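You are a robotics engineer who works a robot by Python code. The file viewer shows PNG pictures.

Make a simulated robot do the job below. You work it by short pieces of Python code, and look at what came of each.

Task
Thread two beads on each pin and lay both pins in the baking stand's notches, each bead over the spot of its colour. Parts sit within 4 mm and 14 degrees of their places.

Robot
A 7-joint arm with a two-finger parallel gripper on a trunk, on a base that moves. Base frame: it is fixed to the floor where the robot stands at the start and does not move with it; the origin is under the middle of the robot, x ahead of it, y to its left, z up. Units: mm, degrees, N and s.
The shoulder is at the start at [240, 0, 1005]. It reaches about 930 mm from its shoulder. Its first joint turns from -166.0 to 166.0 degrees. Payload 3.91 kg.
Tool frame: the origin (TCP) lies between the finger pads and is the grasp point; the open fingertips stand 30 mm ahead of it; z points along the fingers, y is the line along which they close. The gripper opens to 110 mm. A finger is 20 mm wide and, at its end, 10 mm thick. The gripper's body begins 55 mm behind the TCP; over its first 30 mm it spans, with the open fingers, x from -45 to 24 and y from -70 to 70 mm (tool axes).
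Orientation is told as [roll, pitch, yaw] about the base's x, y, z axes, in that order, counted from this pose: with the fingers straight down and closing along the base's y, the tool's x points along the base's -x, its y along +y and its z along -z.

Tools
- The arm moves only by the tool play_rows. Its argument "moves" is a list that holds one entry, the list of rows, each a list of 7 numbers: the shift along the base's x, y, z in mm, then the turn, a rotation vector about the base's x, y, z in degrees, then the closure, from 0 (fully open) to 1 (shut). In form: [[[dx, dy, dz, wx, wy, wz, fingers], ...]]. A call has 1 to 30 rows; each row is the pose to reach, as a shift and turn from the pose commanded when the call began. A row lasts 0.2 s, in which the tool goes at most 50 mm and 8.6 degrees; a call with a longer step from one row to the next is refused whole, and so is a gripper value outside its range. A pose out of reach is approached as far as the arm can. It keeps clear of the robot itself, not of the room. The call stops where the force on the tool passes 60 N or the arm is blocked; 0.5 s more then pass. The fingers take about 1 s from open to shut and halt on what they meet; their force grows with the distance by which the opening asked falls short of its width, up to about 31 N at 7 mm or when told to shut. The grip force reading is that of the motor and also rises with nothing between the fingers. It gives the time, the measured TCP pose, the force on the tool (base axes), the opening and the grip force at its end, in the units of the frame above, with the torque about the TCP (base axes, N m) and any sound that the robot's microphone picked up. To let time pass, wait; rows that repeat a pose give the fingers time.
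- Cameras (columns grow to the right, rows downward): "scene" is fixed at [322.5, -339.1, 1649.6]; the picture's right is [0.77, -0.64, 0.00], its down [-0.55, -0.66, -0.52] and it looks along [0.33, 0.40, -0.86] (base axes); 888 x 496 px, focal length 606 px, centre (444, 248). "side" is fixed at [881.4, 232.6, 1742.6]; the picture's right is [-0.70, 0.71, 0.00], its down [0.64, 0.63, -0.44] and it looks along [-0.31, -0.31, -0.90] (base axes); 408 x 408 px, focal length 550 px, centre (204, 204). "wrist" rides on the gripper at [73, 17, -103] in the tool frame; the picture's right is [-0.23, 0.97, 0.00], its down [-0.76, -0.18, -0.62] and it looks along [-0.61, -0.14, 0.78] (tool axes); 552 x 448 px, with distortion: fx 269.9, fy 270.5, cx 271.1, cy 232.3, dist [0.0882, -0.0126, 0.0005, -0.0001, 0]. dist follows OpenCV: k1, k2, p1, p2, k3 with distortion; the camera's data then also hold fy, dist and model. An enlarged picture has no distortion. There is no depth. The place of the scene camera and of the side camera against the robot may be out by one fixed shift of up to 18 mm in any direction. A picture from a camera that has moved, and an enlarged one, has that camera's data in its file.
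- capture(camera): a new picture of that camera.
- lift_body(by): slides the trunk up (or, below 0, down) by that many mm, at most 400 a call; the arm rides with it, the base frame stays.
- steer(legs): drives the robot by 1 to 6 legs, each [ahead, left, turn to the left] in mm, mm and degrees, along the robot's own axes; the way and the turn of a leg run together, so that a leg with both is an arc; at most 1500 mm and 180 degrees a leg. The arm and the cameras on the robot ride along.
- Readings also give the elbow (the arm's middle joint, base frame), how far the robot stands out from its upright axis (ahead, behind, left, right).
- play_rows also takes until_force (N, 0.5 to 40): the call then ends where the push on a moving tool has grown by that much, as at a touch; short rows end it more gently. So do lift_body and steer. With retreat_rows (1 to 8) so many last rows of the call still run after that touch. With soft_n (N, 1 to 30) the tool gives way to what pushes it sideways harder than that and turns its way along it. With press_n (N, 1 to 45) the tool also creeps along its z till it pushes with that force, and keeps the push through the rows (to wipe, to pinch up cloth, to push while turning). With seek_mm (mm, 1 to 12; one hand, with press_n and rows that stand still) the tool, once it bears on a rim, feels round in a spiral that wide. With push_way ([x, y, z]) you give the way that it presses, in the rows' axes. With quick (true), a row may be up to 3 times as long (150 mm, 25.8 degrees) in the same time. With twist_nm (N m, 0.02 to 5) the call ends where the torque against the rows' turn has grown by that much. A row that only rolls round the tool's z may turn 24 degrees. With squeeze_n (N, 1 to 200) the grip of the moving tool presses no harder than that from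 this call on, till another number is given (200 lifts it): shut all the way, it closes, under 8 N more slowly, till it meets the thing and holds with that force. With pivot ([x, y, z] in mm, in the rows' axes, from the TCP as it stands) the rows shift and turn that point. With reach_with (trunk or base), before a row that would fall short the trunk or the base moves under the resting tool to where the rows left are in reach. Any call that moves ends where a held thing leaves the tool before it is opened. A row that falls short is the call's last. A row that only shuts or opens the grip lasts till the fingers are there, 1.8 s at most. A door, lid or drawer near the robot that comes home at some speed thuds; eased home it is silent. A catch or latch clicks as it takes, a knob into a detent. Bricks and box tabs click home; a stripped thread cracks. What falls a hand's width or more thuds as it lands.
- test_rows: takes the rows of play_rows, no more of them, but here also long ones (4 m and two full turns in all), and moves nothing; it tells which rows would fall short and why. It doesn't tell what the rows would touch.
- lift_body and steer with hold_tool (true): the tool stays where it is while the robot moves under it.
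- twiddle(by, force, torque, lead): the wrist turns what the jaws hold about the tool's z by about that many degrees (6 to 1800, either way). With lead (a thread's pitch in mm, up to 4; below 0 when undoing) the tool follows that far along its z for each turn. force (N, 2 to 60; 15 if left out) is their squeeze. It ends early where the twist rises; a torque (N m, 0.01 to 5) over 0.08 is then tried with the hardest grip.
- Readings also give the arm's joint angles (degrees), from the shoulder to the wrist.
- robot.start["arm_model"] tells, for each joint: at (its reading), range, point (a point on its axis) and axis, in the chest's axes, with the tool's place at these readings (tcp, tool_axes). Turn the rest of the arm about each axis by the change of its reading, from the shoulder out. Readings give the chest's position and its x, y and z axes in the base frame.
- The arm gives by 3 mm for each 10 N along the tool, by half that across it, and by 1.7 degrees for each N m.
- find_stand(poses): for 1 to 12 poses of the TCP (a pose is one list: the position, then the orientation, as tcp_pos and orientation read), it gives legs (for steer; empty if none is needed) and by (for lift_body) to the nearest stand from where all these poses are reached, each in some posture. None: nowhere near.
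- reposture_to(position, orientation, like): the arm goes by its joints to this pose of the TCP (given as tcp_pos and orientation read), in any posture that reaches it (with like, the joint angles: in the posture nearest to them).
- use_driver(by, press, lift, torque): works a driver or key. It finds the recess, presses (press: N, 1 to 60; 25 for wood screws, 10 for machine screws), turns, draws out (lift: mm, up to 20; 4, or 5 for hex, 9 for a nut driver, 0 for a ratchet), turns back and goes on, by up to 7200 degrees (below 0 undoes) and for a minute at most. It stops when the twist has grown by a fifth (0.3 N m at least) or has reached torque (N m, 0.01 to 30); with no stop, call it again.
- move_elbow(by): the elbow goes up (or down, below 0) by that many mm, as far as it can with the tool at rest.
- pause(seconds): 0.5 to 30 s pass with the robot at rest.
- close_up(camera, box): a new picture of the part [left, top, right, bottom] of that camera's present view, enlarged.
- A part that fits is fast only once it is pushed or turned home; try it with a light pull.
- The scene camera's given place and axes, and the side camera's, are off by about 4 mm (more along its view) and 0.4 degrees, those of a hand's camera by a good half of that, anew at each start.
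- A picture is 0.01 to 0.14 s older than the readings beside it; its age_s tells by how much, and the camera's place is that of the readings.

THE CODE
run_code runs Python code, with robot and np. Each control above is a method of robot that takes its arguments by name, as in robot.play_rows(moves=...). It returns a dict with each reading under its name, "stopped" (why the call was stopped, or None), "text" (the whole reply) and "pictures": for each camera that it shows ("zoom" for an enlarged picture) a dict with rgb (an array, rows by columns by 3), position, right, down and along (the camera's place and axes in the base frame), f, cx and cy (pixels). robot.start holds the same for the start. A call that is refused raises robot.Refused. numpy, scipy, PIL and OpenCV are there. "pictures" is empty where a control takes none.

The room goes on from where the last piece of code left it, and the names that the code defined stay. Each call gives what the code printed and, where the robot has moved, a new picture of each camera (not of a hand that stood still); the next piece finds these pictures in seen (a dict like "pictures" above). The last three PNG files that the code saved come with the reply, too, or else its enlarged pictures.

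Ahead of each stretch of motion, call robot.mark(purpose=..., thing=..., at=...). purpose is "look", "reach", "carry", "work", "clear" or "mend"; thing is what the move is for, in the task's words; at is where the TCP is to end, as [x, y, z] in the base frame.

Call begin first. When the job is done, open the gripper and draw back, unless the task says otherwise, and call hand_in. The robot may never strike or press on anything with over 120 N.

Request:
begin()

```text
The code runs in /workdir/runs/start0.
clock: 0.0
tcp_pos: [518.9, 418.2, 1041.8]
orientation: [-0.1, 0.1, -0.1]
contact_force: [0.4, 1.3, 0.8]
wrist_torque: [0.01, -0.02, -0.03]
gripper_width: 110.1
grip_force: 0.0
joint angles: [-11.2, 100.8, -64.3, 90.3, 102.1, -115.2, 106.7]
elbow: [578.8, 97.1, 1085.7]
trunk travel left (down, up): [-520.0, 162.0]
robot x, y, heading: [-2.7, -1.9, -0.1]
stands out: [639.0, 340.0, 488.0, 340.0]
chest position: [138.7, 0.5, 1005.7]
chest axes: [[1.0, 0.0, 0.0], [0.0, 1.0, 0.0], [0.0, 0.0, 1.0]]
at 0 s; pictures: scene, wrist, side
```

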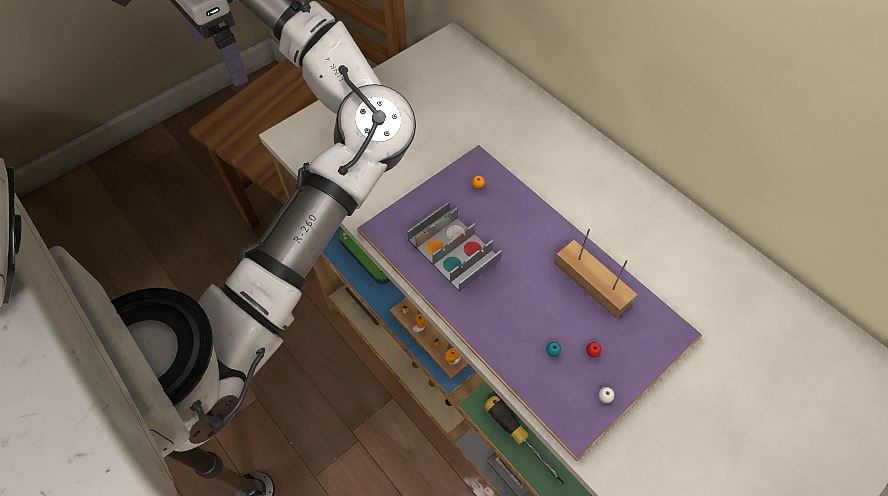

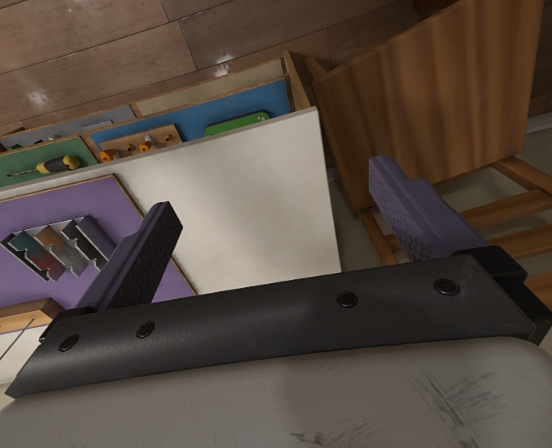

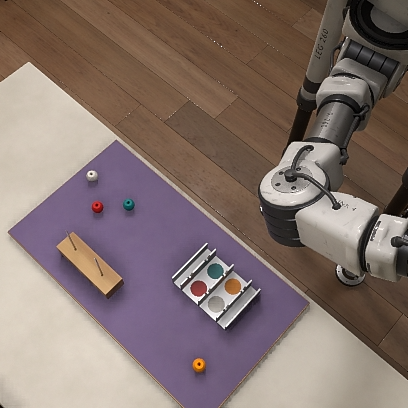

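```python
from PIL import Image
import json
print(robot.start.keys())
for k,v in robot.start['pictures'].items():
    print(k,{a:(b if a!='rgb' else b.shape) for a,b in v.items()})
print(robot.start['arm_model'])
Z={}
def cu(cam,box,name):
    r=robot.close_up(camera=cam,box=box)
    p=r['pictures']['zoom']
    Z[name]=p
    Image.fromarray(p['rgb']).save(name+'.png')
    print(name,{a:(b if a!='rgb' else b.shape) for a,b in p.items()})
    return p
cu('scene',[395,190,515,300],'sc_stand')
cu('scene',[540,215,660,330],'sc_block')
cu('side',[162,232,272,342],'si_stand')
```

```text
dict_keys(['stopped', 'text', 'clock', 'tcp_pos', 'orientation', 'contact_force', 'wrist_torque', 'gripper_width', 'grip_force', 'joint angles', 'elbow', 'trunk travel left (down, up)', 'robot x, y, heading', 'stands out', 'chest position', 'chest axes', 'pictures', 'arm_model'])
scene {'position': array([ 322.5, -339.1, 1649.6]), 'right': array([ 0.7709, -0.6369,  0.    ]), 'down': array([-0.545 , -0.6597, -0.5174]), 'along': array([ 0.3295,  0.3989, -0.8557]), 'f': 606.5, 'cx': 444.0, 'cy': 248.0, 'age_s': 0.09, 'rgb': (496, 888, 3)}
wrist {'position': array([ 445.1,  436.8, 1145. ]), 'right': array([ 0.2279,  0.9736, -0.0011]), 'down': array([ 0.7625, -0.1777,  0.6221]), 'along': array([ 0.6056, -0.1427, -0.7829]), 'f': 269.9, 'cx': 271.1, 'cy': 232.3, 'fy': 270.5, 'dist': array([ 0.0882, -0.0126,  0.0005, -0.0001,  0.    ]), 'model': 'radial', 'age_s': 0.097, 'rgb': (448, 552, 3)}
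side {'position': array([ 881.4,  232.6, 1742.6]), 'right': array([-0.7013,  0.7129,  0.    ]), 'down': array([ 0.6408,  0.6304, -0.4381]), 'along': array([-0.3123, -0.3073, -0.8989]), 'f': 549.8, 'cx': 204.0, 'cy': 204.0, 'age_s': 0.122, 'rgb': (408, 408, 3)}
{'at': [-11.2, 100.78, -64.31, 90.25, 102.07, -115.17, 106.73], 'range': [[-164.0, 164.0], [-66.0, 124.0], [-147.0, 147.0], [2.0, 147.0], [-164.0, 164.0], [-115.0, 115.0], [-172.0, 172.0]], 'point': [[100.0, 0.0, 100.0], [100.0, 0.0, 0.0], [204.1, 20.6, 20.2], [437.9, 99.3, 82.4], [442.1, 206.1, 138.0], [378.7, 418.5, 242.0], [378.7, 418.4, 172.0]], 'axis': [[0.0, 0.0, -1.0], [0.1943, -0.981, 0.0], [0.9636, 0.1908, 0.1871], [-0.0812, -0.458, 0.8853], [-0.2588, 0.8674, 0.425], [0.9582, 0.2861, -0.0003], [-0.0002, -0.0004, -1.0]], 'slides': [False, False, False, False, False, False, False], 'tcp': [378.7, 418.4, 37.0], 'tool_axes': [[-1.0, 0.0018, 0.0002], [0.0018, 1.0, -0.0004], [-0.0002, -0.0004, -1.0]]}
sc_stand {'position': array([ 322.5, -339.1, 1649.6]), 'right': array([ 0.7709, -0.6369,  0.    ]), 'down': array([-0.545 , -0.6597, -0.5174]), 'along': array([ 0.3295,  0.3989, -0.8557]), 'f': 2734.7, 'cx': 394.4, 'cy': 261.5, 'age_s': 0.09, 'rgb': (496, 888, 3)}
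sc_block {'position': array([ 322.5, -339.1, 1649.6]), 'right': array([ 0.7709, -0.6369,  0.    ]), 'down': array([-0.545 , -0.6597, -0.5174]), 'along': array([ 0.3295,  0.3989, -0.8557]), 'f': 2615.8, 'cx': -228.8, 'cy': 142.3, 'age_s': 0.09, 'rgb': (496, 888, 3)}
si_stand {'position': array([ 881.4,  232.6, 1742.6]), 'right': array([-0.7013,  0.7129,  0.    ]), 'down': array([ 0.6408,  0.6304, -0.4381]), 'along': array([-0.3123, -0.3073, -0.8989]), 'f': 2039.3, 'cx': 155.8, 'cy': -103.9, 'age_s': 0.122, 'rgb': (408, 408, 3)}
at 0 s; pictures: sc_stand.png, sc_block.png, si_stand.png
```

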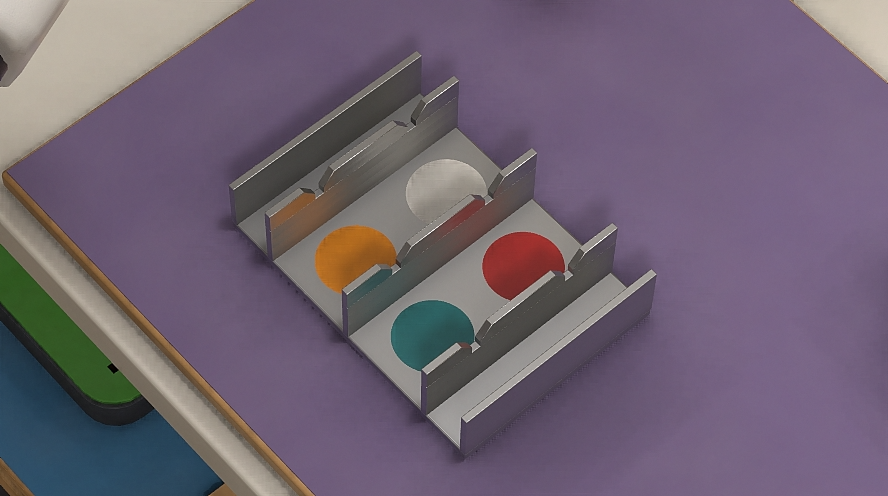

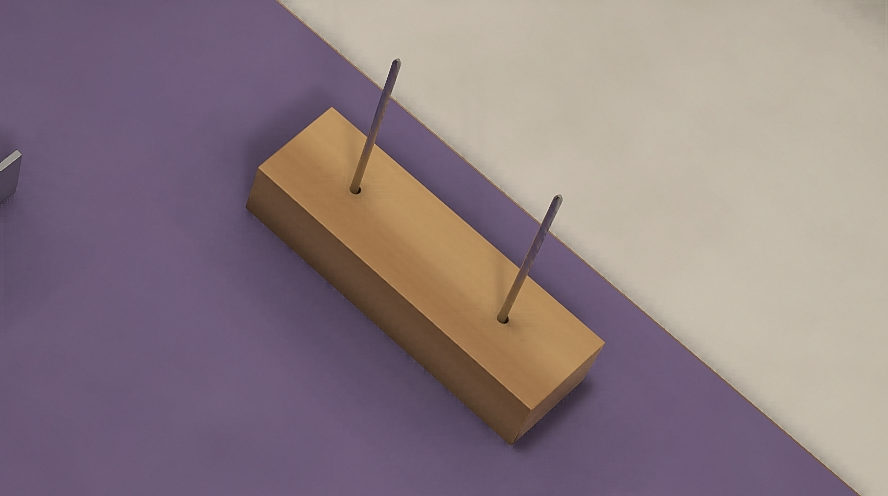

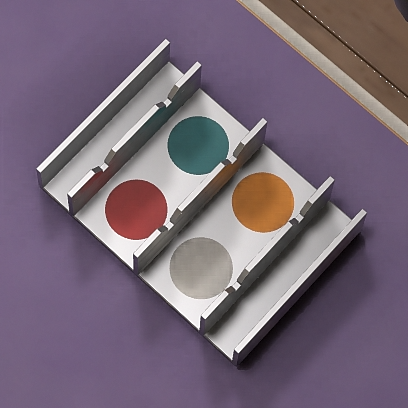

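```python
cu('side',[45,220,135,310],'si_block')
cu('side',[75,155,145,225],'si_beads')
cu('scene',[530,330,630,410],'sc_beads')
```

```text
si_block {'position': array([ 881.4,  232.6, 1742.6]), 'right': array([-0.7013,  0.7129,  0.    ]), 'down': array([ 0.6408,  0.6304, -0.4381]), 'along': array([-0.3123, -0.3073, -0.8989]), 'f': 2492.5, 'cx': 720.8, 'cy': -72.5, 'age_s': 0.122, 'rgb': (408, 408, 3)}
si_beads {'position': array([ 881.4,  232.6, 1742.6]), 'right': array([-0.7013,  0.7129,  0.    ]), 'down': array([ 0.6408,  0.6304, -0.4381]), 'along': array([-0.3123, -0.3073, -0.8989]), 'f': 3204.6, 'cx': 751.9, 'cy': 285.6, 'age_s': 0.122, 'rgb': (408, 408, 3)}
sc_beads {'position': array([ 322.5, -339.1, 1649.6]), 'right': array([ 0.7709, -0.6369,  0.    ]), 'down': array([-0.545 , -0.6597, -0.5174]), 'along': array([ 0.3295,  0.3989, -0.8557]), 'f': 3760.2, 'cx': -399.2, 'cy': -508.4, 'age_s': 0.09, 'rgb': (496, 888, 3)}
at 0 s; pictures: si_block.png, si_beads.png, sc_beads.png
```

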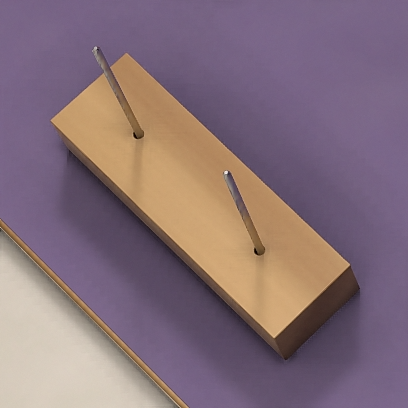

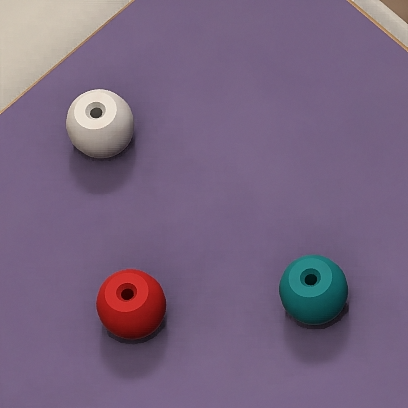

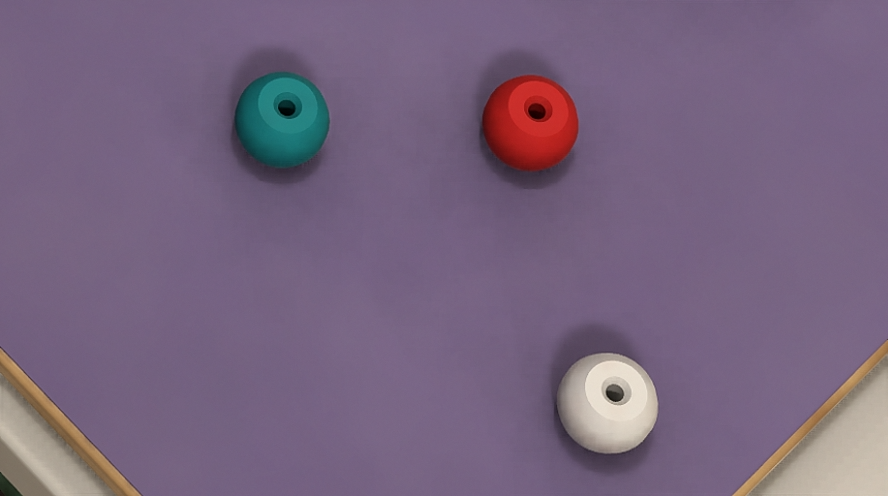

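```python
cu('side',[165,330,233,398],'si_or')
cu('scene',[440,142,520,222],'sc_or')
cu('scene',[405,200,505,283],'sc_stand2')
```

```text
si_or {'position': array([ 881.4,  232.6, 1742.6]), 'right': array([-0.7013,  0.7129,  0.    ]), 'down': array([ 0.6408,  0.6304, -0.4381]), 'along': array([-0.3123, -0.3073, -0.8989]), 'f': 3298.9, 'cx': 234.0, 'cy': -756.0, 'age_s': 0.122, 'rgb': (408, 408, 3)}
sc_or {'position': array([ 322.5, -339.1, 1649.6]), 'right': array([ 0.7709, -0.6369,  0.    ]), 'down': array([-0.545 , -0.6597, -0.5174]), 'along': array([ 0.3295,  0.3989, -0.8557]), 'f': 3760.2, 'cx': 220.8, 'cy': 657.2, 'age_s': 0.09, 'rgb': (496, 888, 3)}
sc_stand2 {'position': array([ 322.5, -339.1, 1649.6]), 'right': array([ 0.7709, -0.6369,  0.    ]), 'down': array([-0.545 , -0.6597, -0.5174]), 'along': array([ 0.3295,  0.3989, -0.8557]), 'f': 3624.3, 'cx': 378.3, 'cy': 286.8, 'age_s': 0.09, 'rgb': (496, 888, 3)}
at 0 s; pictures: si_or.png, sc_or.png, sc_stand2.png
```

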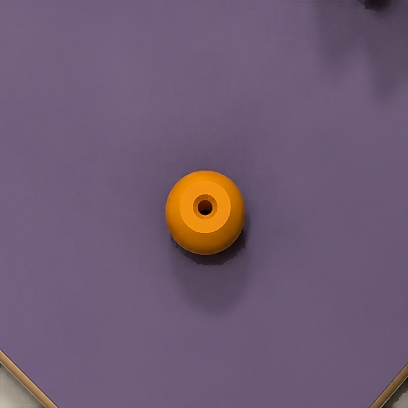

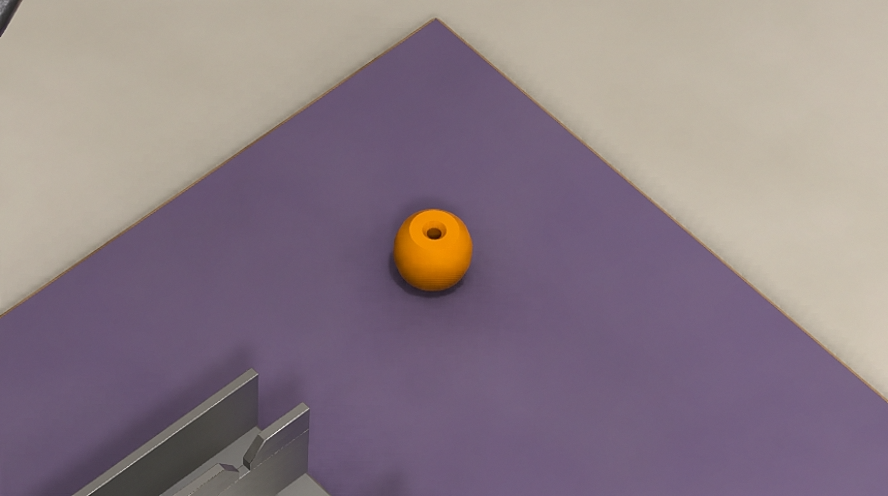

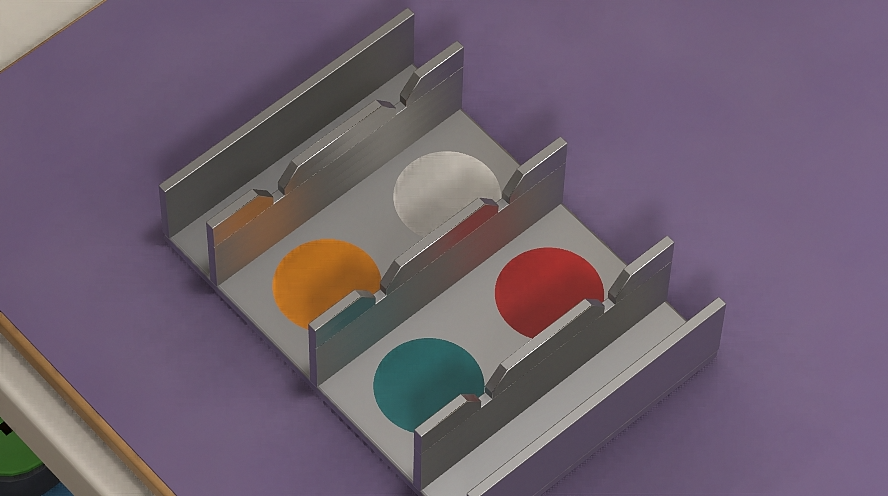

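```python
import cv2
np.set_printoptions(precision=2,suppress=True,linewidth=160)
def ray(p,u,v):
    if 'dist' in p and p.get('dist') is not None and np.any(p['dist']):
        K=np.array([[p['f'],0,p['cx']],[0,p.get('fy',p['f']),p['cy']],[0,0,1]])
        x,y=cv2.undistortPoints(np.array([[[u,v]]],float),K,np.array(p['dist']))[0,0]
    else:
        x=(u-p['cx'])/p['f']; y=(v-p['cy'])/p.get('fy',p['f'])
    d=p['right']*x+p['down']*y+p['along']
    return np.array(p['position'],float),d/np.linalg.norm(d)
def tri(*rs):
    A=np.zeros((3,3));b=np.zeros(3)
    for o,d in rs:
        M=np.eye(3)-np.outer(d,d);A+=M;b+=M@o
    X=np.linalg.solve(A,b)
    return X,[round(float(np.linalg.norm(np.cross(X-o,d))),2) for o,d in rs]
def onz(r,z):
    o,d=r; return o+d*(z-o[2])/d[2]
def proj(p,X):
    q=np.array(X,float)-p['position']
    x=q@p['right']/(q@p['along']);y=q@p['down']/(q@p['along'])
    if 'dist' in p and p.get('dist') is not None:
        k1,k2,p1,p2,k3=p['dist'];r2=x*x+y*y;c=1+k1*r2+k2*r2*r2+k3*r2**3
        x,y=x*c+2*p1*x*y+p2*(r2+2*x*x),y*c+p1*(r2+2*y*y)+2*p2*x*y
    return np.array([p['cx']+p['f']*x,p['cy']+p.get('fy',p['f'])*y])
pts={
'teal':(('sc_beads',287,105),('si_beads',310.5,277)),
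'red':(('sc_beads',537,108.5),('si_beads',127,292)),
'white':(('sc_beads',616,390),('si_beads',95.5,110)),
'orange':(('sc_or',434.5,229),('si_or',205,206)),
'pinA_top':(('sc_block',397,60),('si_block',226,172)),
'pinA_bot':(('sc_block',355.5,189.5),('si_block',260,251)),
'pinB_top':(('sc_block',559,196),('si_block',96,47.5)),
'pinB_bot':(('sc_block',503,319),('si_block',138.5,134.5)),
'blk1':(('sc_block',332,107),('si_block',276,336)),
'blk2':(('sc_block',259,167),('si_block',350,264)),
'blk3':(('sc_block',530,411),('si_block',127,53)),
'blk4':(('sc_block',605,343),('si_block',51,122)),
'blk2b':(('sc_block',246,207),('si_block',360,290)),
's_or':(('sc_stand',355.5,260),('si_stand',263,202)),
's_teal':(('sc_stand',432,336.5),('si_stand',198,145.5)),
's_red':(('sc_stand',523.5,267),('si_stand',136,209.5)),
's_wh':(('sc_stand',446,192.5),('si_stand',201,268)),
'w1a':(('sc_stand',232,187),('si_stand',364,211)),
'w1b':(('sc_stand',419,54),('si_stand',235.5,353)),
'w2a':(('sc_stand',267.5,213),('si_stand',331.5,179)),
'w2b':(('sc_stand',456.5,79),('si_stand',203,319)),
'w3a':(('sc_stand',344.5,291),('si_stand',265,120.5)),
'w3b':(('sc_stand',534,151),('si_stand',134.5,256)),
'w4a':(('sc_stand',424,371),('si_stand',199,63.5)),
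'w4b':(('sc_stand',615.5,227),('si_stand',69,195.5)),
'w5a':(('sc_stand',464,421),('si_stand',167.5,41)),
'w5b':(('sc_stand',654,272),('si_stand',39,170.5)),
}
P={}
for k,(a,b) in pts.items():
    X,e=tri(ray(Z[a[0]],*a[1:]),ray(Z[b[0]],*b[1:]));P[k]=X
    print(k,X,e)
```

```text
teal [ 658.32 -185.01  821.75] [0.09, 0.09]
red [ 702.93 -222.89  821.54] [0.12, 0.12]
white [ 666.9  -280.62  822.03] [0.15, 0.15]
orange [774.64 116.02 821.74] [0.31, 0.31]
pinA_top [ 785.03 -106.17  918.34] [0.14, 0.14]
pinA_bot [ 786.86 -107.78  832.58] [0.26, 0.26]
pinB_top [ 786.88 -175.67  918.56] [0.17, 0.17]
pinB_bot [ 788.76 -177.5   832.66] [0.03, 0.03]
blk1 [804.85 -77.96 833.6 ] [0.53, 0.53]
blk2 [766.3  -79.13 833.33] [0.26, 0.26]
blk3 [ 769.67 -207.54  832.29] [0.12, 0.12]
blk4 [ 809.44 -206.36  832.01] [0.15, 0.15]
blk2b [766.77 -78.73 803.04] [0.21, 0.21]
s_or [636.22  62.73 807.84] [0.04, 0.04]
s_teal [637.39  21.09 807.32] [0.08, 0.08]
s_red [681.07  22.2  807.4 ] [0.05, 0.05]
s_wh [679.91  64.   807.85] [0.01, 0.01]
w1a [612.78 103.17 831.15] [0.11, 0.11]
w1b [701.85 106.03 829.71] [0.05, 0.05]
w2a [613.64  83.19 837.36] [0.05, 0.05]
w2b [702.31  85.75 835.69] [0.25, 0.25]
w3a [614.43  41.54 837.12] [0.12, 0.12]
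w3b [703.26  43.73 836.45] [0.03, 0.03]
w4a [615.47  -0.24 837.2 ] [0.04, 0.04]
w4b [704.28   1.81 836.15] [0.21, 0.21]
w5a [615.87 -20.84 830.57] [0.03, 0.03]
w5b [704.66 -18.25 830.89] [0.31, 0.31]
at 0 s; pictures: none, as the robot has not moved
```

```python
cu('scene',[560,222,650,300],'sc_pins')
cu('wrist',[0,195,125,300],'wr_stand')
cu('scene',[170,10,270,100],'sc_fing')
```

```text
sc_pins {'position': array([ 322.5, -339.1, 1649.6]), 'right': array([ 0.77, -0.64,  0.  ]), 'down': array([-0.55, -0.66, -0.52]), 'along': array([ 0.33,  0.4 , -0.86]), 'f': 3856.7, 'cx': -579.8, 'cy': 165.3, 'age_s': 0.09, 'rgb': (496, 888, 3)}
wr_stand {'position': array([ 445.1,  436.8, 1145. ]), 'right': array([ 0.23,  0.97, -0.  ]), 'down': array([ 0.76, -0.18,  0.62]), 'along': array([ 0.61, -0.14, -0.78]), 'f': 1189.7, 'cx': 1147.9, 'cy': 160.0, 'age_s': 0.097, 'rgb': (449, 552, 3)}
sc_fing {'position': array([ 322.5, -339.1, 1649.6]), 'right': array([ 0.77, -0.64,  0.  ]), 'down': array([-0.55, -0.66, -0.52]), 'along': array([ 0.33,  0.4 , -0.86]), 'f': 3342.4, 'cx': 1678.5, 'cy': 1311.6, 'age_s': 0.09, 'rgb': (496, 888, 3)}
at 0 s; pictures: sc_pins.png, wr_stand.png, sc_fing.png
```

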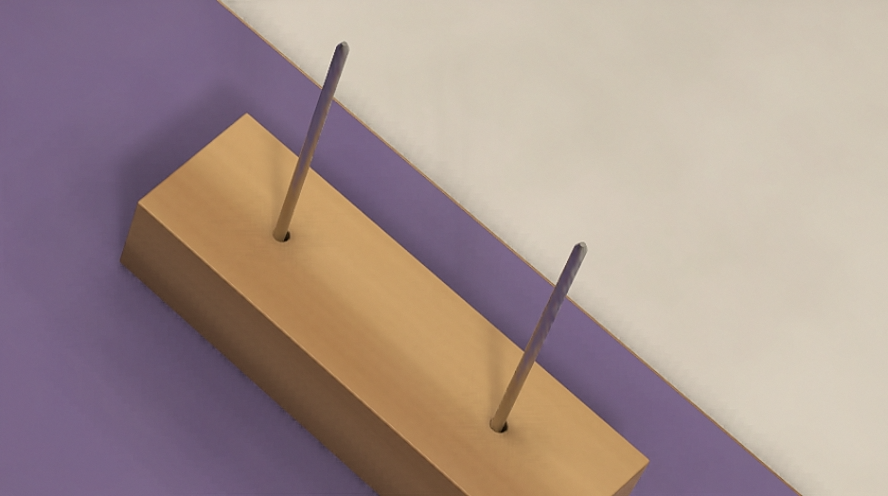

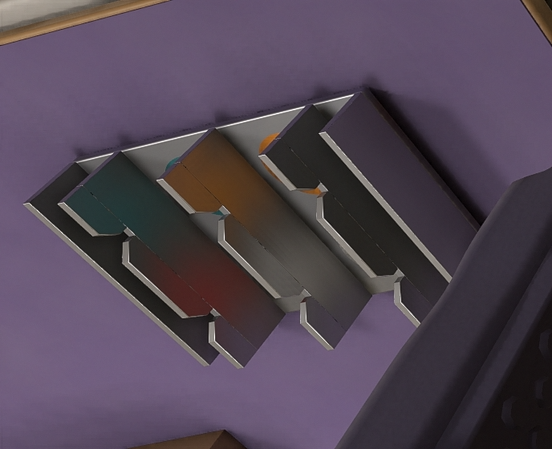

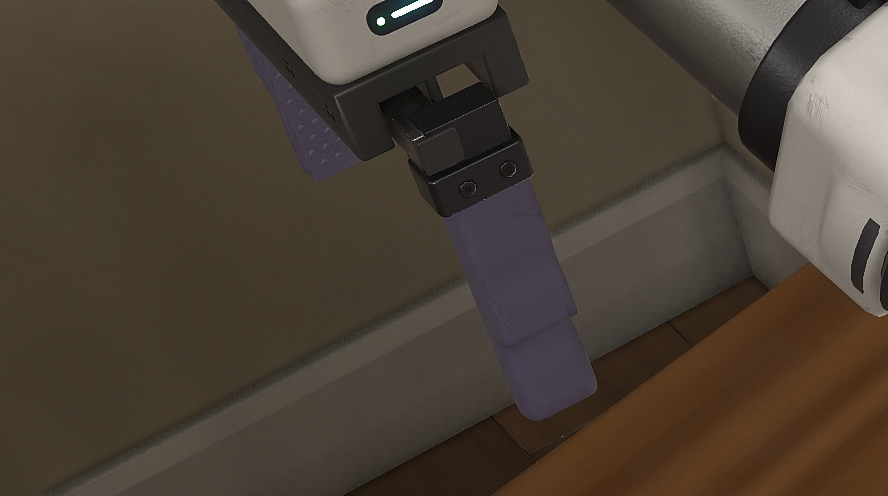

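```python
from scipy.optimize import least_squares
from scipy.spatial.transform import Rotation as Rot
wp={'w5a':(26,203),'w4a':(60,204),'w3a':(159,180),'w2a':(261,155),'w1a':(322,133),'w5b':(209,364),'w4b':(241,366),'w3b':(331,348)}
for k,uv in wp.items(): print(k,proj(Z['wr_stand'],P[k]),uv)
tcp=np.array(robot.start['tcp_pos'])
for dx in(-10,0,10):
    print(proj(Z['sc_fing'],tcp+[dx,-65,-30]),proj(Z['sc_fing'],tcp+[dx,-55,-30]),proj(Z['sc_fing'],tcp+[dx,55,-30]))
def res(s):
    r=[]
    for k,uv in wp.items(): r+=list((proj(Z['wr_stand'],P[k]+s)-uv)*0.35)
    r+=list((proj(Z['sc_fing'],tcp+[0,-65,-30]-s)-[564,407])*0.27*2)
    return r
o=least_squares(res,[0,0,0]);print(o.x,np.array(o.fun))
Image.fromarray(robot.start['pictures']['wrist']['rgb']).resize((1104,896),Image.LANCZOS).save('w.png')
```

```text
w5a [-17.14 205.66] (26, 203)
w4a [ 17.25 207.08] (60, 204)
w3a [119.08 183.26] (159, 180)
w2a [223.89 159.89] (261, 155)
w1a [285.43 135.57] (322, 133)
w5b [173.01 371.9 ] (209, 364)
w4b [207.91 373.73] (241, 366)
w3b [300.14 355.87] (331, 348)
[553.84 447.75] [534.9  426.79] [337.33 208.02]
[587.08 430.42] [568.06 409.61] [369.63 192.41]
[620.07 413.21] [600.98 392.56] [401.7  176.92]
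[  6.24   1.85 -10.84] [-0.48 -1.77 -0.4  -1.7  -0.22 -1.43 -0.1  -0.66 -0.59 -1.21 -1.26 -1.09 -0.39 -1.23 -0.27 -1.08 -3.17  4.05]
at 0 s; pictures: w.png
```

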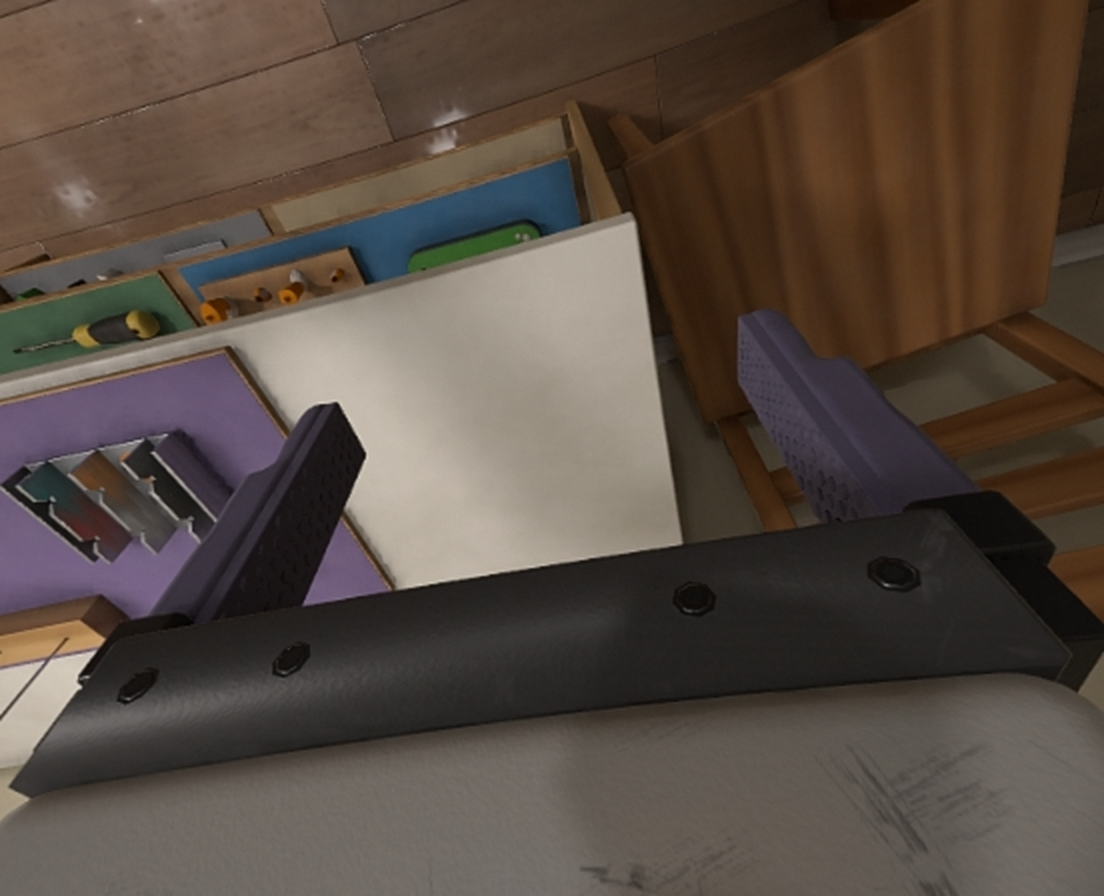

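```python
R0=np.diag([-1.,1,-1])
def Rof(o): return Rot.from_euler('xyz',o,degrees=True).as_matrix()@R0
def eul(R): return Rot.from_matrix(R@R0).as_euler('xyz',degrees=True)
S={'last':robot.start}
def cur(): return np.array(S['last']['tcp_pos'],float),Rof(S['last']['orientation'])
def clo(w): return float(np.clip(1-w/110.,0,1))
S['g']=0.0
def show(r):
    print({k:r[k] for k in r if k not in('text','pictures','chest axes','stands out','arm_model')})
def smooth_path(pts,rad=40,n=40):
    pts=[np.array(p,float) for p in pts];out=[pts[0]]
    for i in range(1,len(pts)-1):
        a,b,c=pts[i-1],pts[i],pts[i+1]
        la,lc=np.linalg.norm(b-a),np.linalg.norm(c-b)
        r=rad[i-1] if hasattr(rad,'__len__') else rad
        ra=min(r,la*(1 if i==1 else .5));rc=min(r,lc*(1 if i==len(pts)-2 else .5))
        p0=b+(a-b)/la*ra;p2=b+(c-b)/lc*rc
        for t in np.linspace(0,1,n): out.append((1-t)**2*p0+2*t*(1-t)*b+t*t*p2)
    out.append(pts[-1]);out=np.array(out)
    s=np.r_[0,np.cumsum(np.linalg.norm(np.diff(out,axis=0),axis=1))]
    return out,s
def ease(t): return 0.5-0.5*np.cos(np.pi*np.clip(t,0,1))
def plan(way,R1=None,g=None,step=35,rad=40,rwin=(0,1),gwin=(0,1),n=None,rstep=7):
    p0,Ra=cur()
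    path,s=smooth_path([p0]+list(way),rad)
    rv=np.zeros(3) if R1 is None else Rot.from_matrix(R1@Ra.T).as_rotvec(degrees=True)
    g1=S['g'] if g is None else g
    N=n or max(2,int(np.ceil(s[-1]*np.pi/2/step)))
    while True:
        rows=[]
        for i in range(1,N+1):
            u=ease(i/N)
            p=np.array([np.interp(u*s[-1],s,path[:,k]) for k in range(3)])
            a=np.clip((u-rwin[0])/(rwin[1]-rwin[0]),0,1);b=np.clip((u-gwin[0])/(gwin[1]-gwin[0]),0,1)
            rows.append([*(p-p0),*(rv*a),S['g']+(g1-S['g'])*b])
        A=np.vstack([np.zeros(7),rows]);d=np.diff(A,axis=0)
        if np.linalg.norm(d[:,3:6],axis=1).max()<=rstep or N>=30: break
        N+=1
    return [[float(x) for x in r] for r in rows]
def play(rows,**k):
    r=robot.play_rows(moves=[rows],**k);S['last']=r;S['g']=rows[-1][6];show(r);return r
sh=np.array([6.,2,-11])
tgt=P['orange']+sh;tgt[2]=885
rows=plan([[tgt[0]-15,tgt[1]+18,950],tgt],Rof([0,0,0]),g=clo(48),step=45,rad=60)
print(np.array(rows))
print(robot.test_rows(moves=[rows])['text'])
for pose in ([793,-105,850,0,0,0],[673,-279,825,0,0,0],[772,-105,885,0,-60,0],[643,10,840,0,30,-90]):
    print(robot.find_stand(poses=[pose])['text'])
```

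```text
[[   2.74   -3.13   -1.02    0.     -0.      0.      0.01]
 [  10.84  -12.4    -4.03    0.     -0.      0.      0.02]
 [  24.01  -27.46   -8.93    0.01   -0.01    0.01    0.05]
 [  41.72  -47.72  -15.52    0.01   -0.01    0.01    0.08]
 [  63.31  -72.41  -23.56    0.02   -0.02    0.02    0.13]
 [  87.94 -100.57  -32.72    0.03   -0.03    0.03    0.17]
 [ 114.67 -131.14  -42.66    0.04   -0.04    0.04    0.23]
 [ 142.46 -162.92  -53.      0.05   -0.05    0.05    0.28]
 [ 170.25 -194.7   -63.34    0.06   -0.06    0.06    0.34]
 [ 196.97 -225.27  -73.28    0.07   -0.07    0.07    0.39]
 [ 221.29 -253.1   -83.98    0.08   -0.08    0.08    0.44]
 [ 239.98 -274.63 -101.78    0.09   -0.09    0.09    0.48]
 [ 251.7  -288.27 -122.75    0.09   -0.09    0.09    0.52]
 [ 257.91 -295.6  -140.93    0.1    -0.1     0.1     0.54]
 [ 260.81 -299.06 -152.77    0.1    -0.1     0.1     0.56]
 [ 261.74 -300.18 -156.8     0.1    -0.1     0.1     0.56]]
every row is in reach
legs: []
by: 0.0
legs: []
by: 0.0
legs: []
by: 0.0
legs: []
by: 0.0
at 0 s; pictures: scene, wrist, side
```

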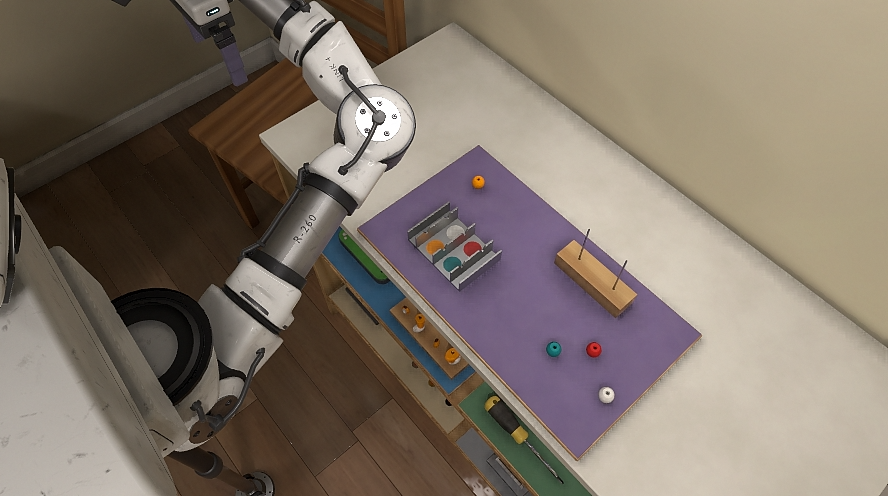

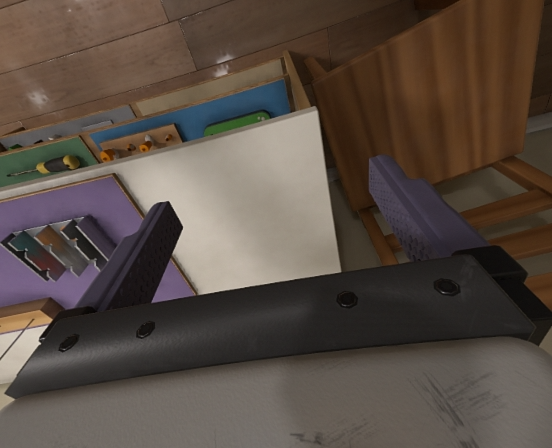

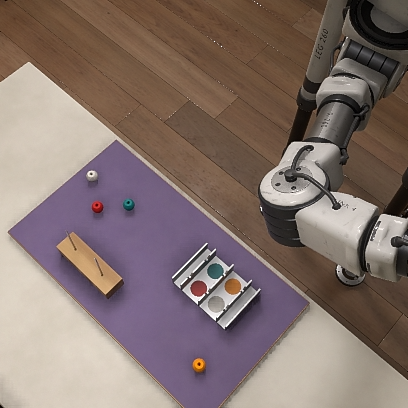

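```python
def cu(cam,box,name,save=True):
    p=robot.close_up(camera=cam,box=[float(x) for x in box])['pictures']['zoom']
    p['tcp']=cur();Z[name]=p
    if save: Image.fromarray(p['rgb']).save(name+'.png')
    return p
cu('side',[52,220,120,288],'si_pins',False)
cu('side',[182,252,250,320],'si_stand2',False)
robot.mark(purpose='reach',thing='orange bead',at=[float(tgt[0]),float(tgt[1]),826.])
r=play(rows)
cu('wrist',[160,80,380,260],'wr1')
cu('scene',[420,90,560,210],'sc1')
cu('side',[150,300,250,400],'si1')
```

```text
{'stopped': None, 'clock': 4.0, 'tcp_pos': [779.0, 117.7, 886.1], 'orientation': [0.2, -0.2, 0.1], 'contact_force': [0.2, 0.2, 0.0], 'wrist_torque': [0.01, -0.01, 0.01], 'gripper_width': 47.0, 'grip_force': 0.0, 'joint angles': [33.1, 95.9, -83.3, 90.2, 95.9, -96.5, 57.7], 'elbow': [558.5, -166.5, 1046.4], "joints allow a turn about the tool's z of": [120.0, -230.0], 'trunk travel left (down, up)': [-520.0, 162.0], 'robot x, y, heading': [-2.7, -1.9, -0.1], 'chest position': [139.6, 1.6, 1004.2]}
at 4 s; pictures: scene, wrist, side, wr1.png, sc1.png, si1.png
```

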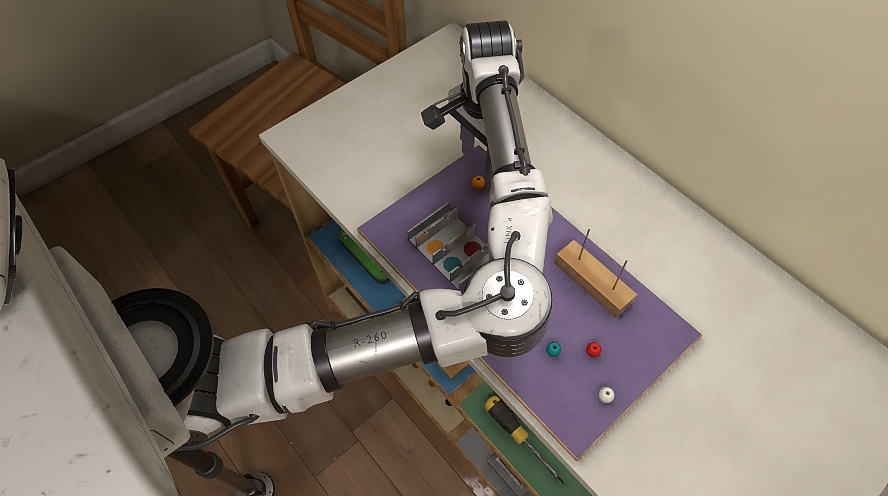

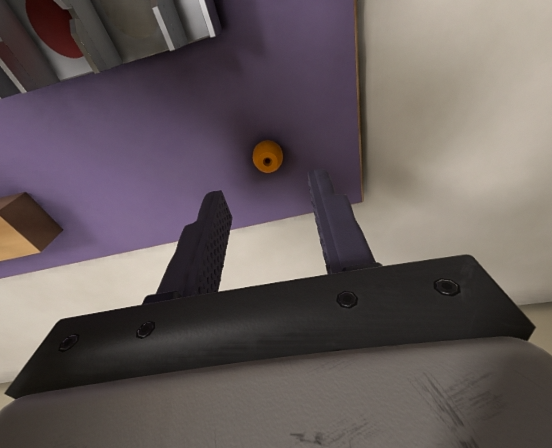

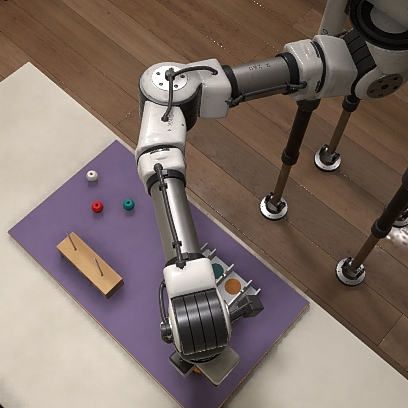

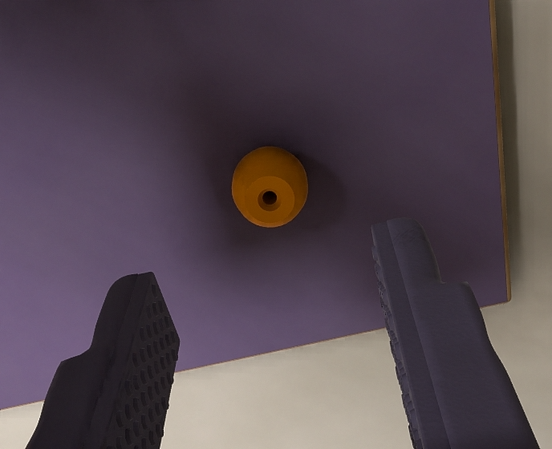

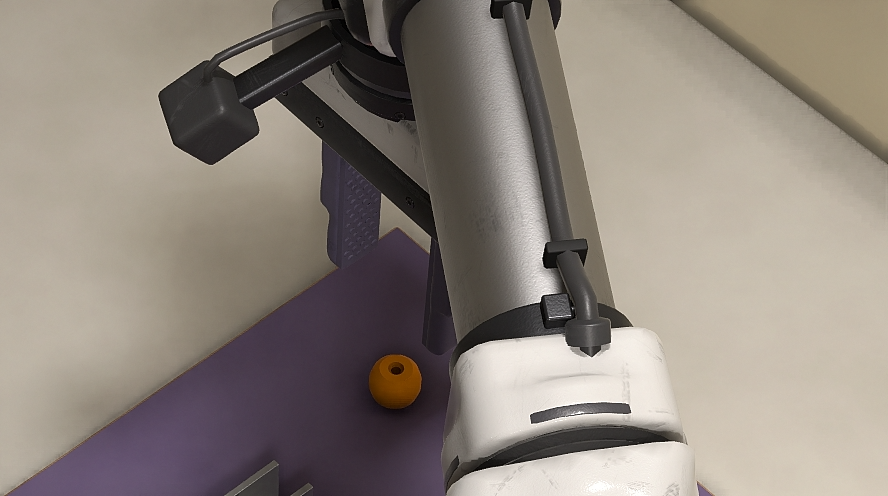

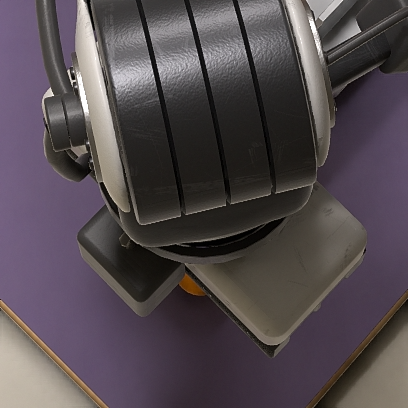

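```python
def big(name,sc=2,gam=0.7,marks=(),crop=None,out=None):
    p=Z[name] if isinstance(name,str) else name
    im=(255*(p['rgb']/255.)**gam).astype(np.uint8)
    im=cv2.resize(im,None,fx=sc,fy=sc,interpolation=cv2.INTER_CUBIC)
    for m in marks:
        u,v=proj(p,m) if len(m)==3 else m
        cv2.drawMarker(im,(int(round(u*sc)),int(round(v*sc))),(0,255,0),cv2.MARKER_CROSS,9,1)
    if crop: im=im[crop[1]*sc:crop[3]*sc,crop[0]*sc:crop[2]*sc]
    Image.fromarray(im).save((out or name)+'.png')
def T(v,pose=None):
    p,R=pose or cur();return p+R@np.array(v,float)
cu('wrist',[60,0,240,110],'wr1s',False);big('wr1s')
cu('wrist',[0,180,100,270],'wr1b',False);big('wr1b')
w=S['last']['gripper_width']/2
cu('wrist',[190,125,345,250],'wr1f',False);big('wr1f',gam=0.55,marks=[T([a,b,30]) for a in(-10,10) for b in(-w-10,-w,w,w+10)])
```

```text
at 4 s; pictures: wr1s.png, wr1b.png, wr1f.png
```

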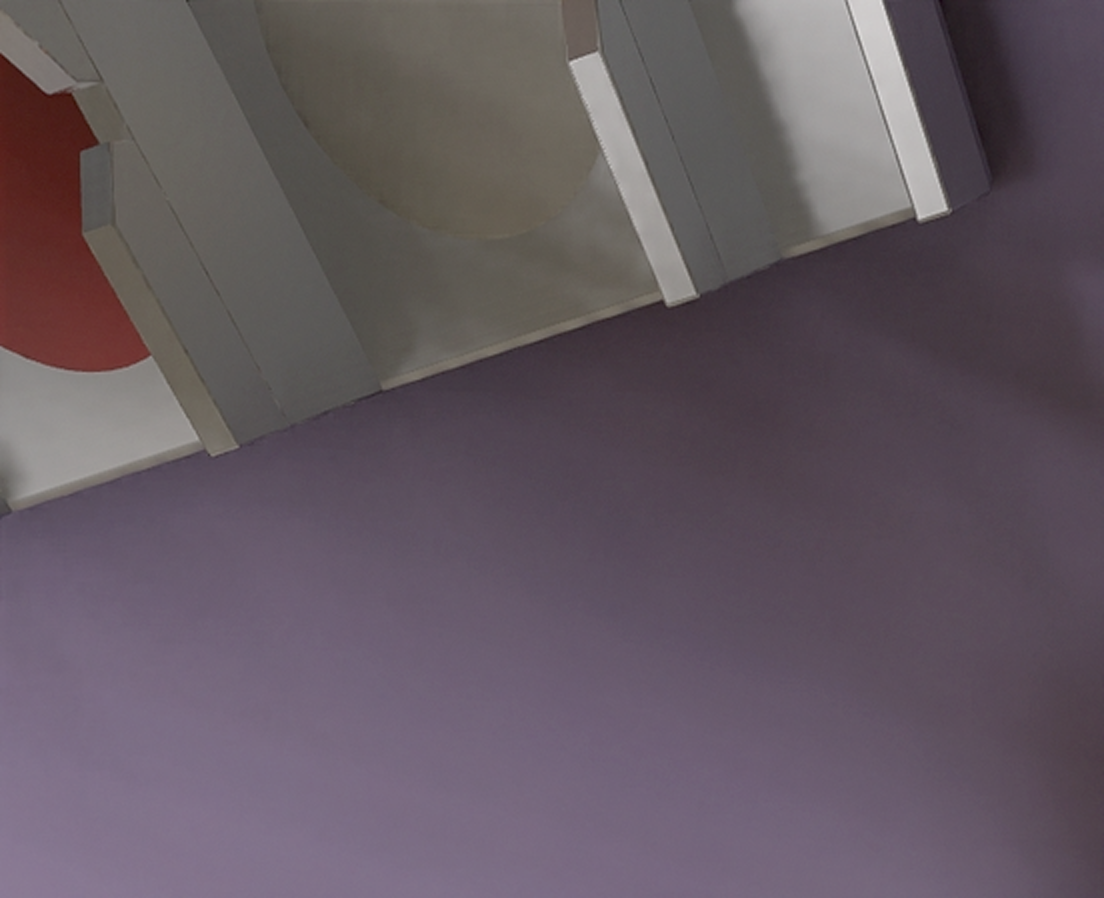

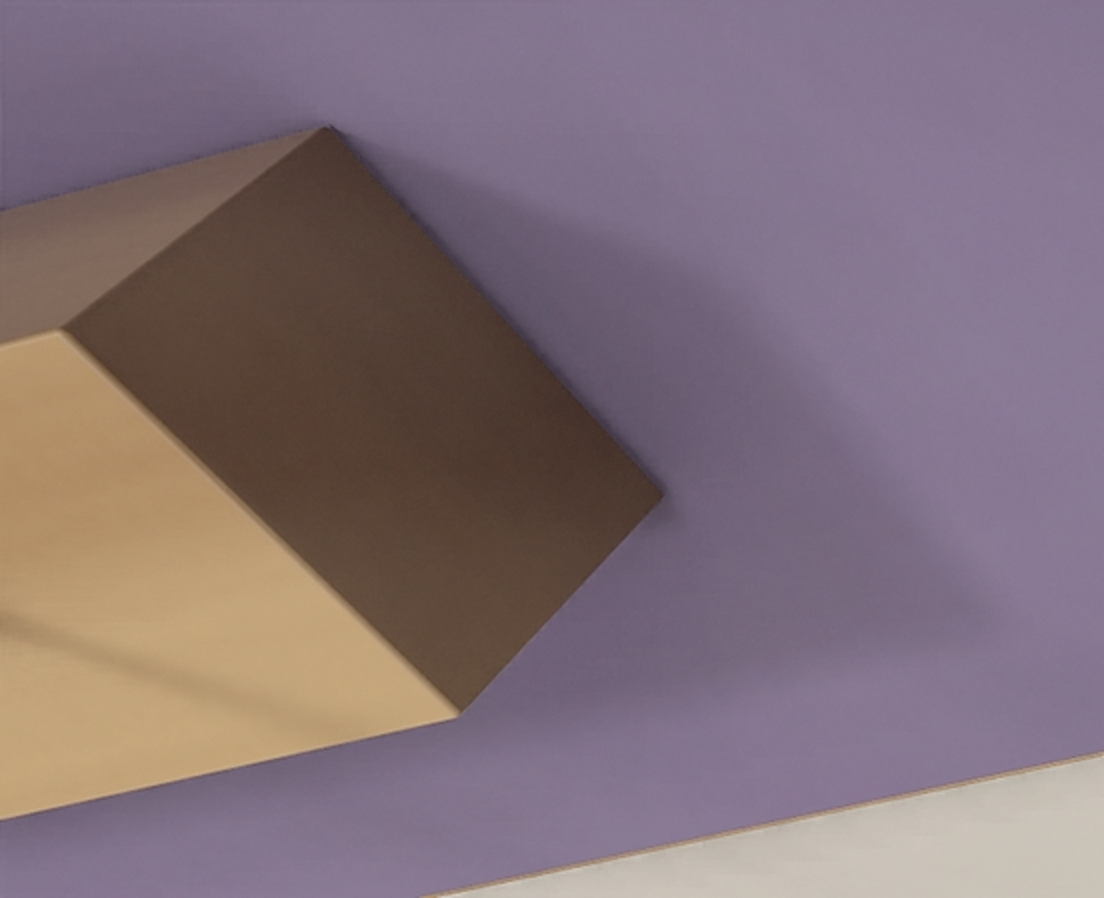

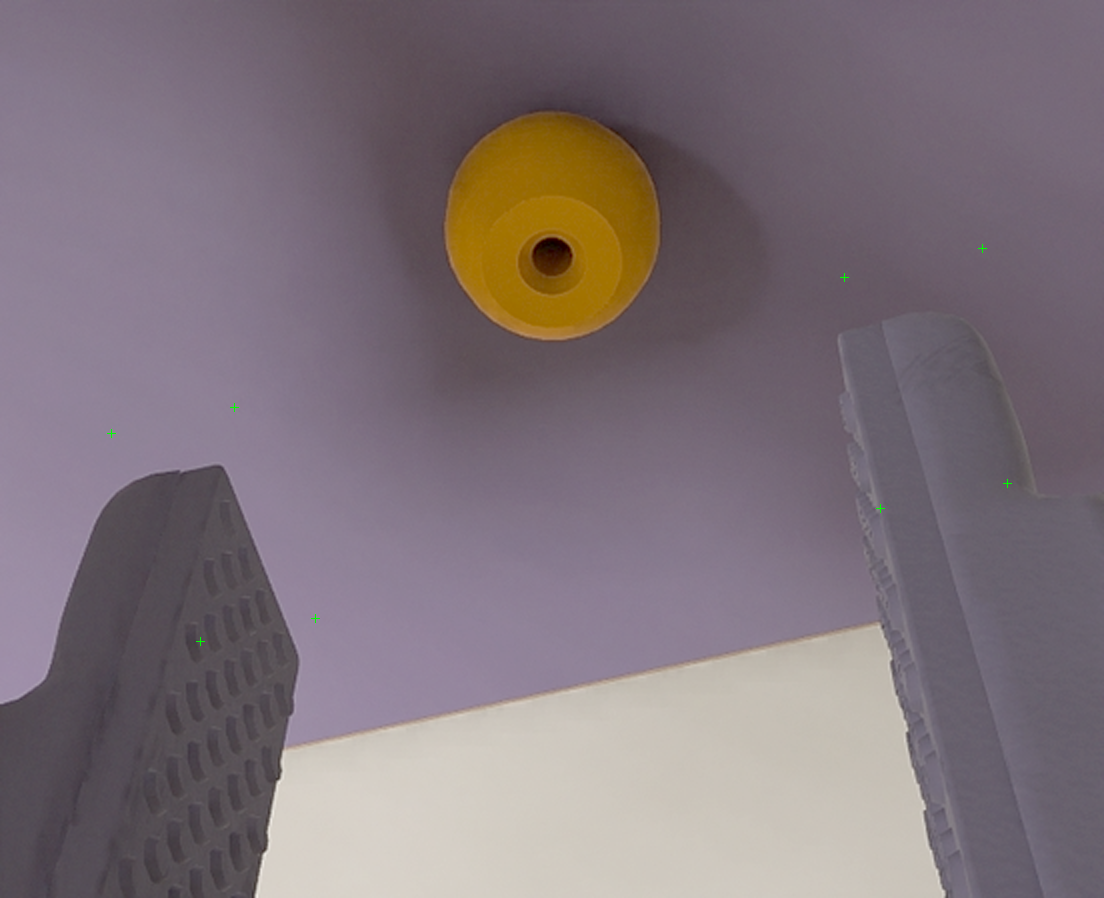

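```python
cu('scene',[440,110,520,193],'sc1f',False)
big('sc1f',sc=2,gam=0.55,marks=[T([a,b,30])-sh for a in(-10,10) for b in(-w-10,-w,w,w+10)],crop=[200,0,700,496])
big('sc_fing',sc=2,gam=0.55,crop=[200,0,700,496])
```

```text
at 4 s; pictures: sc1f.png, sc_fing.png
```

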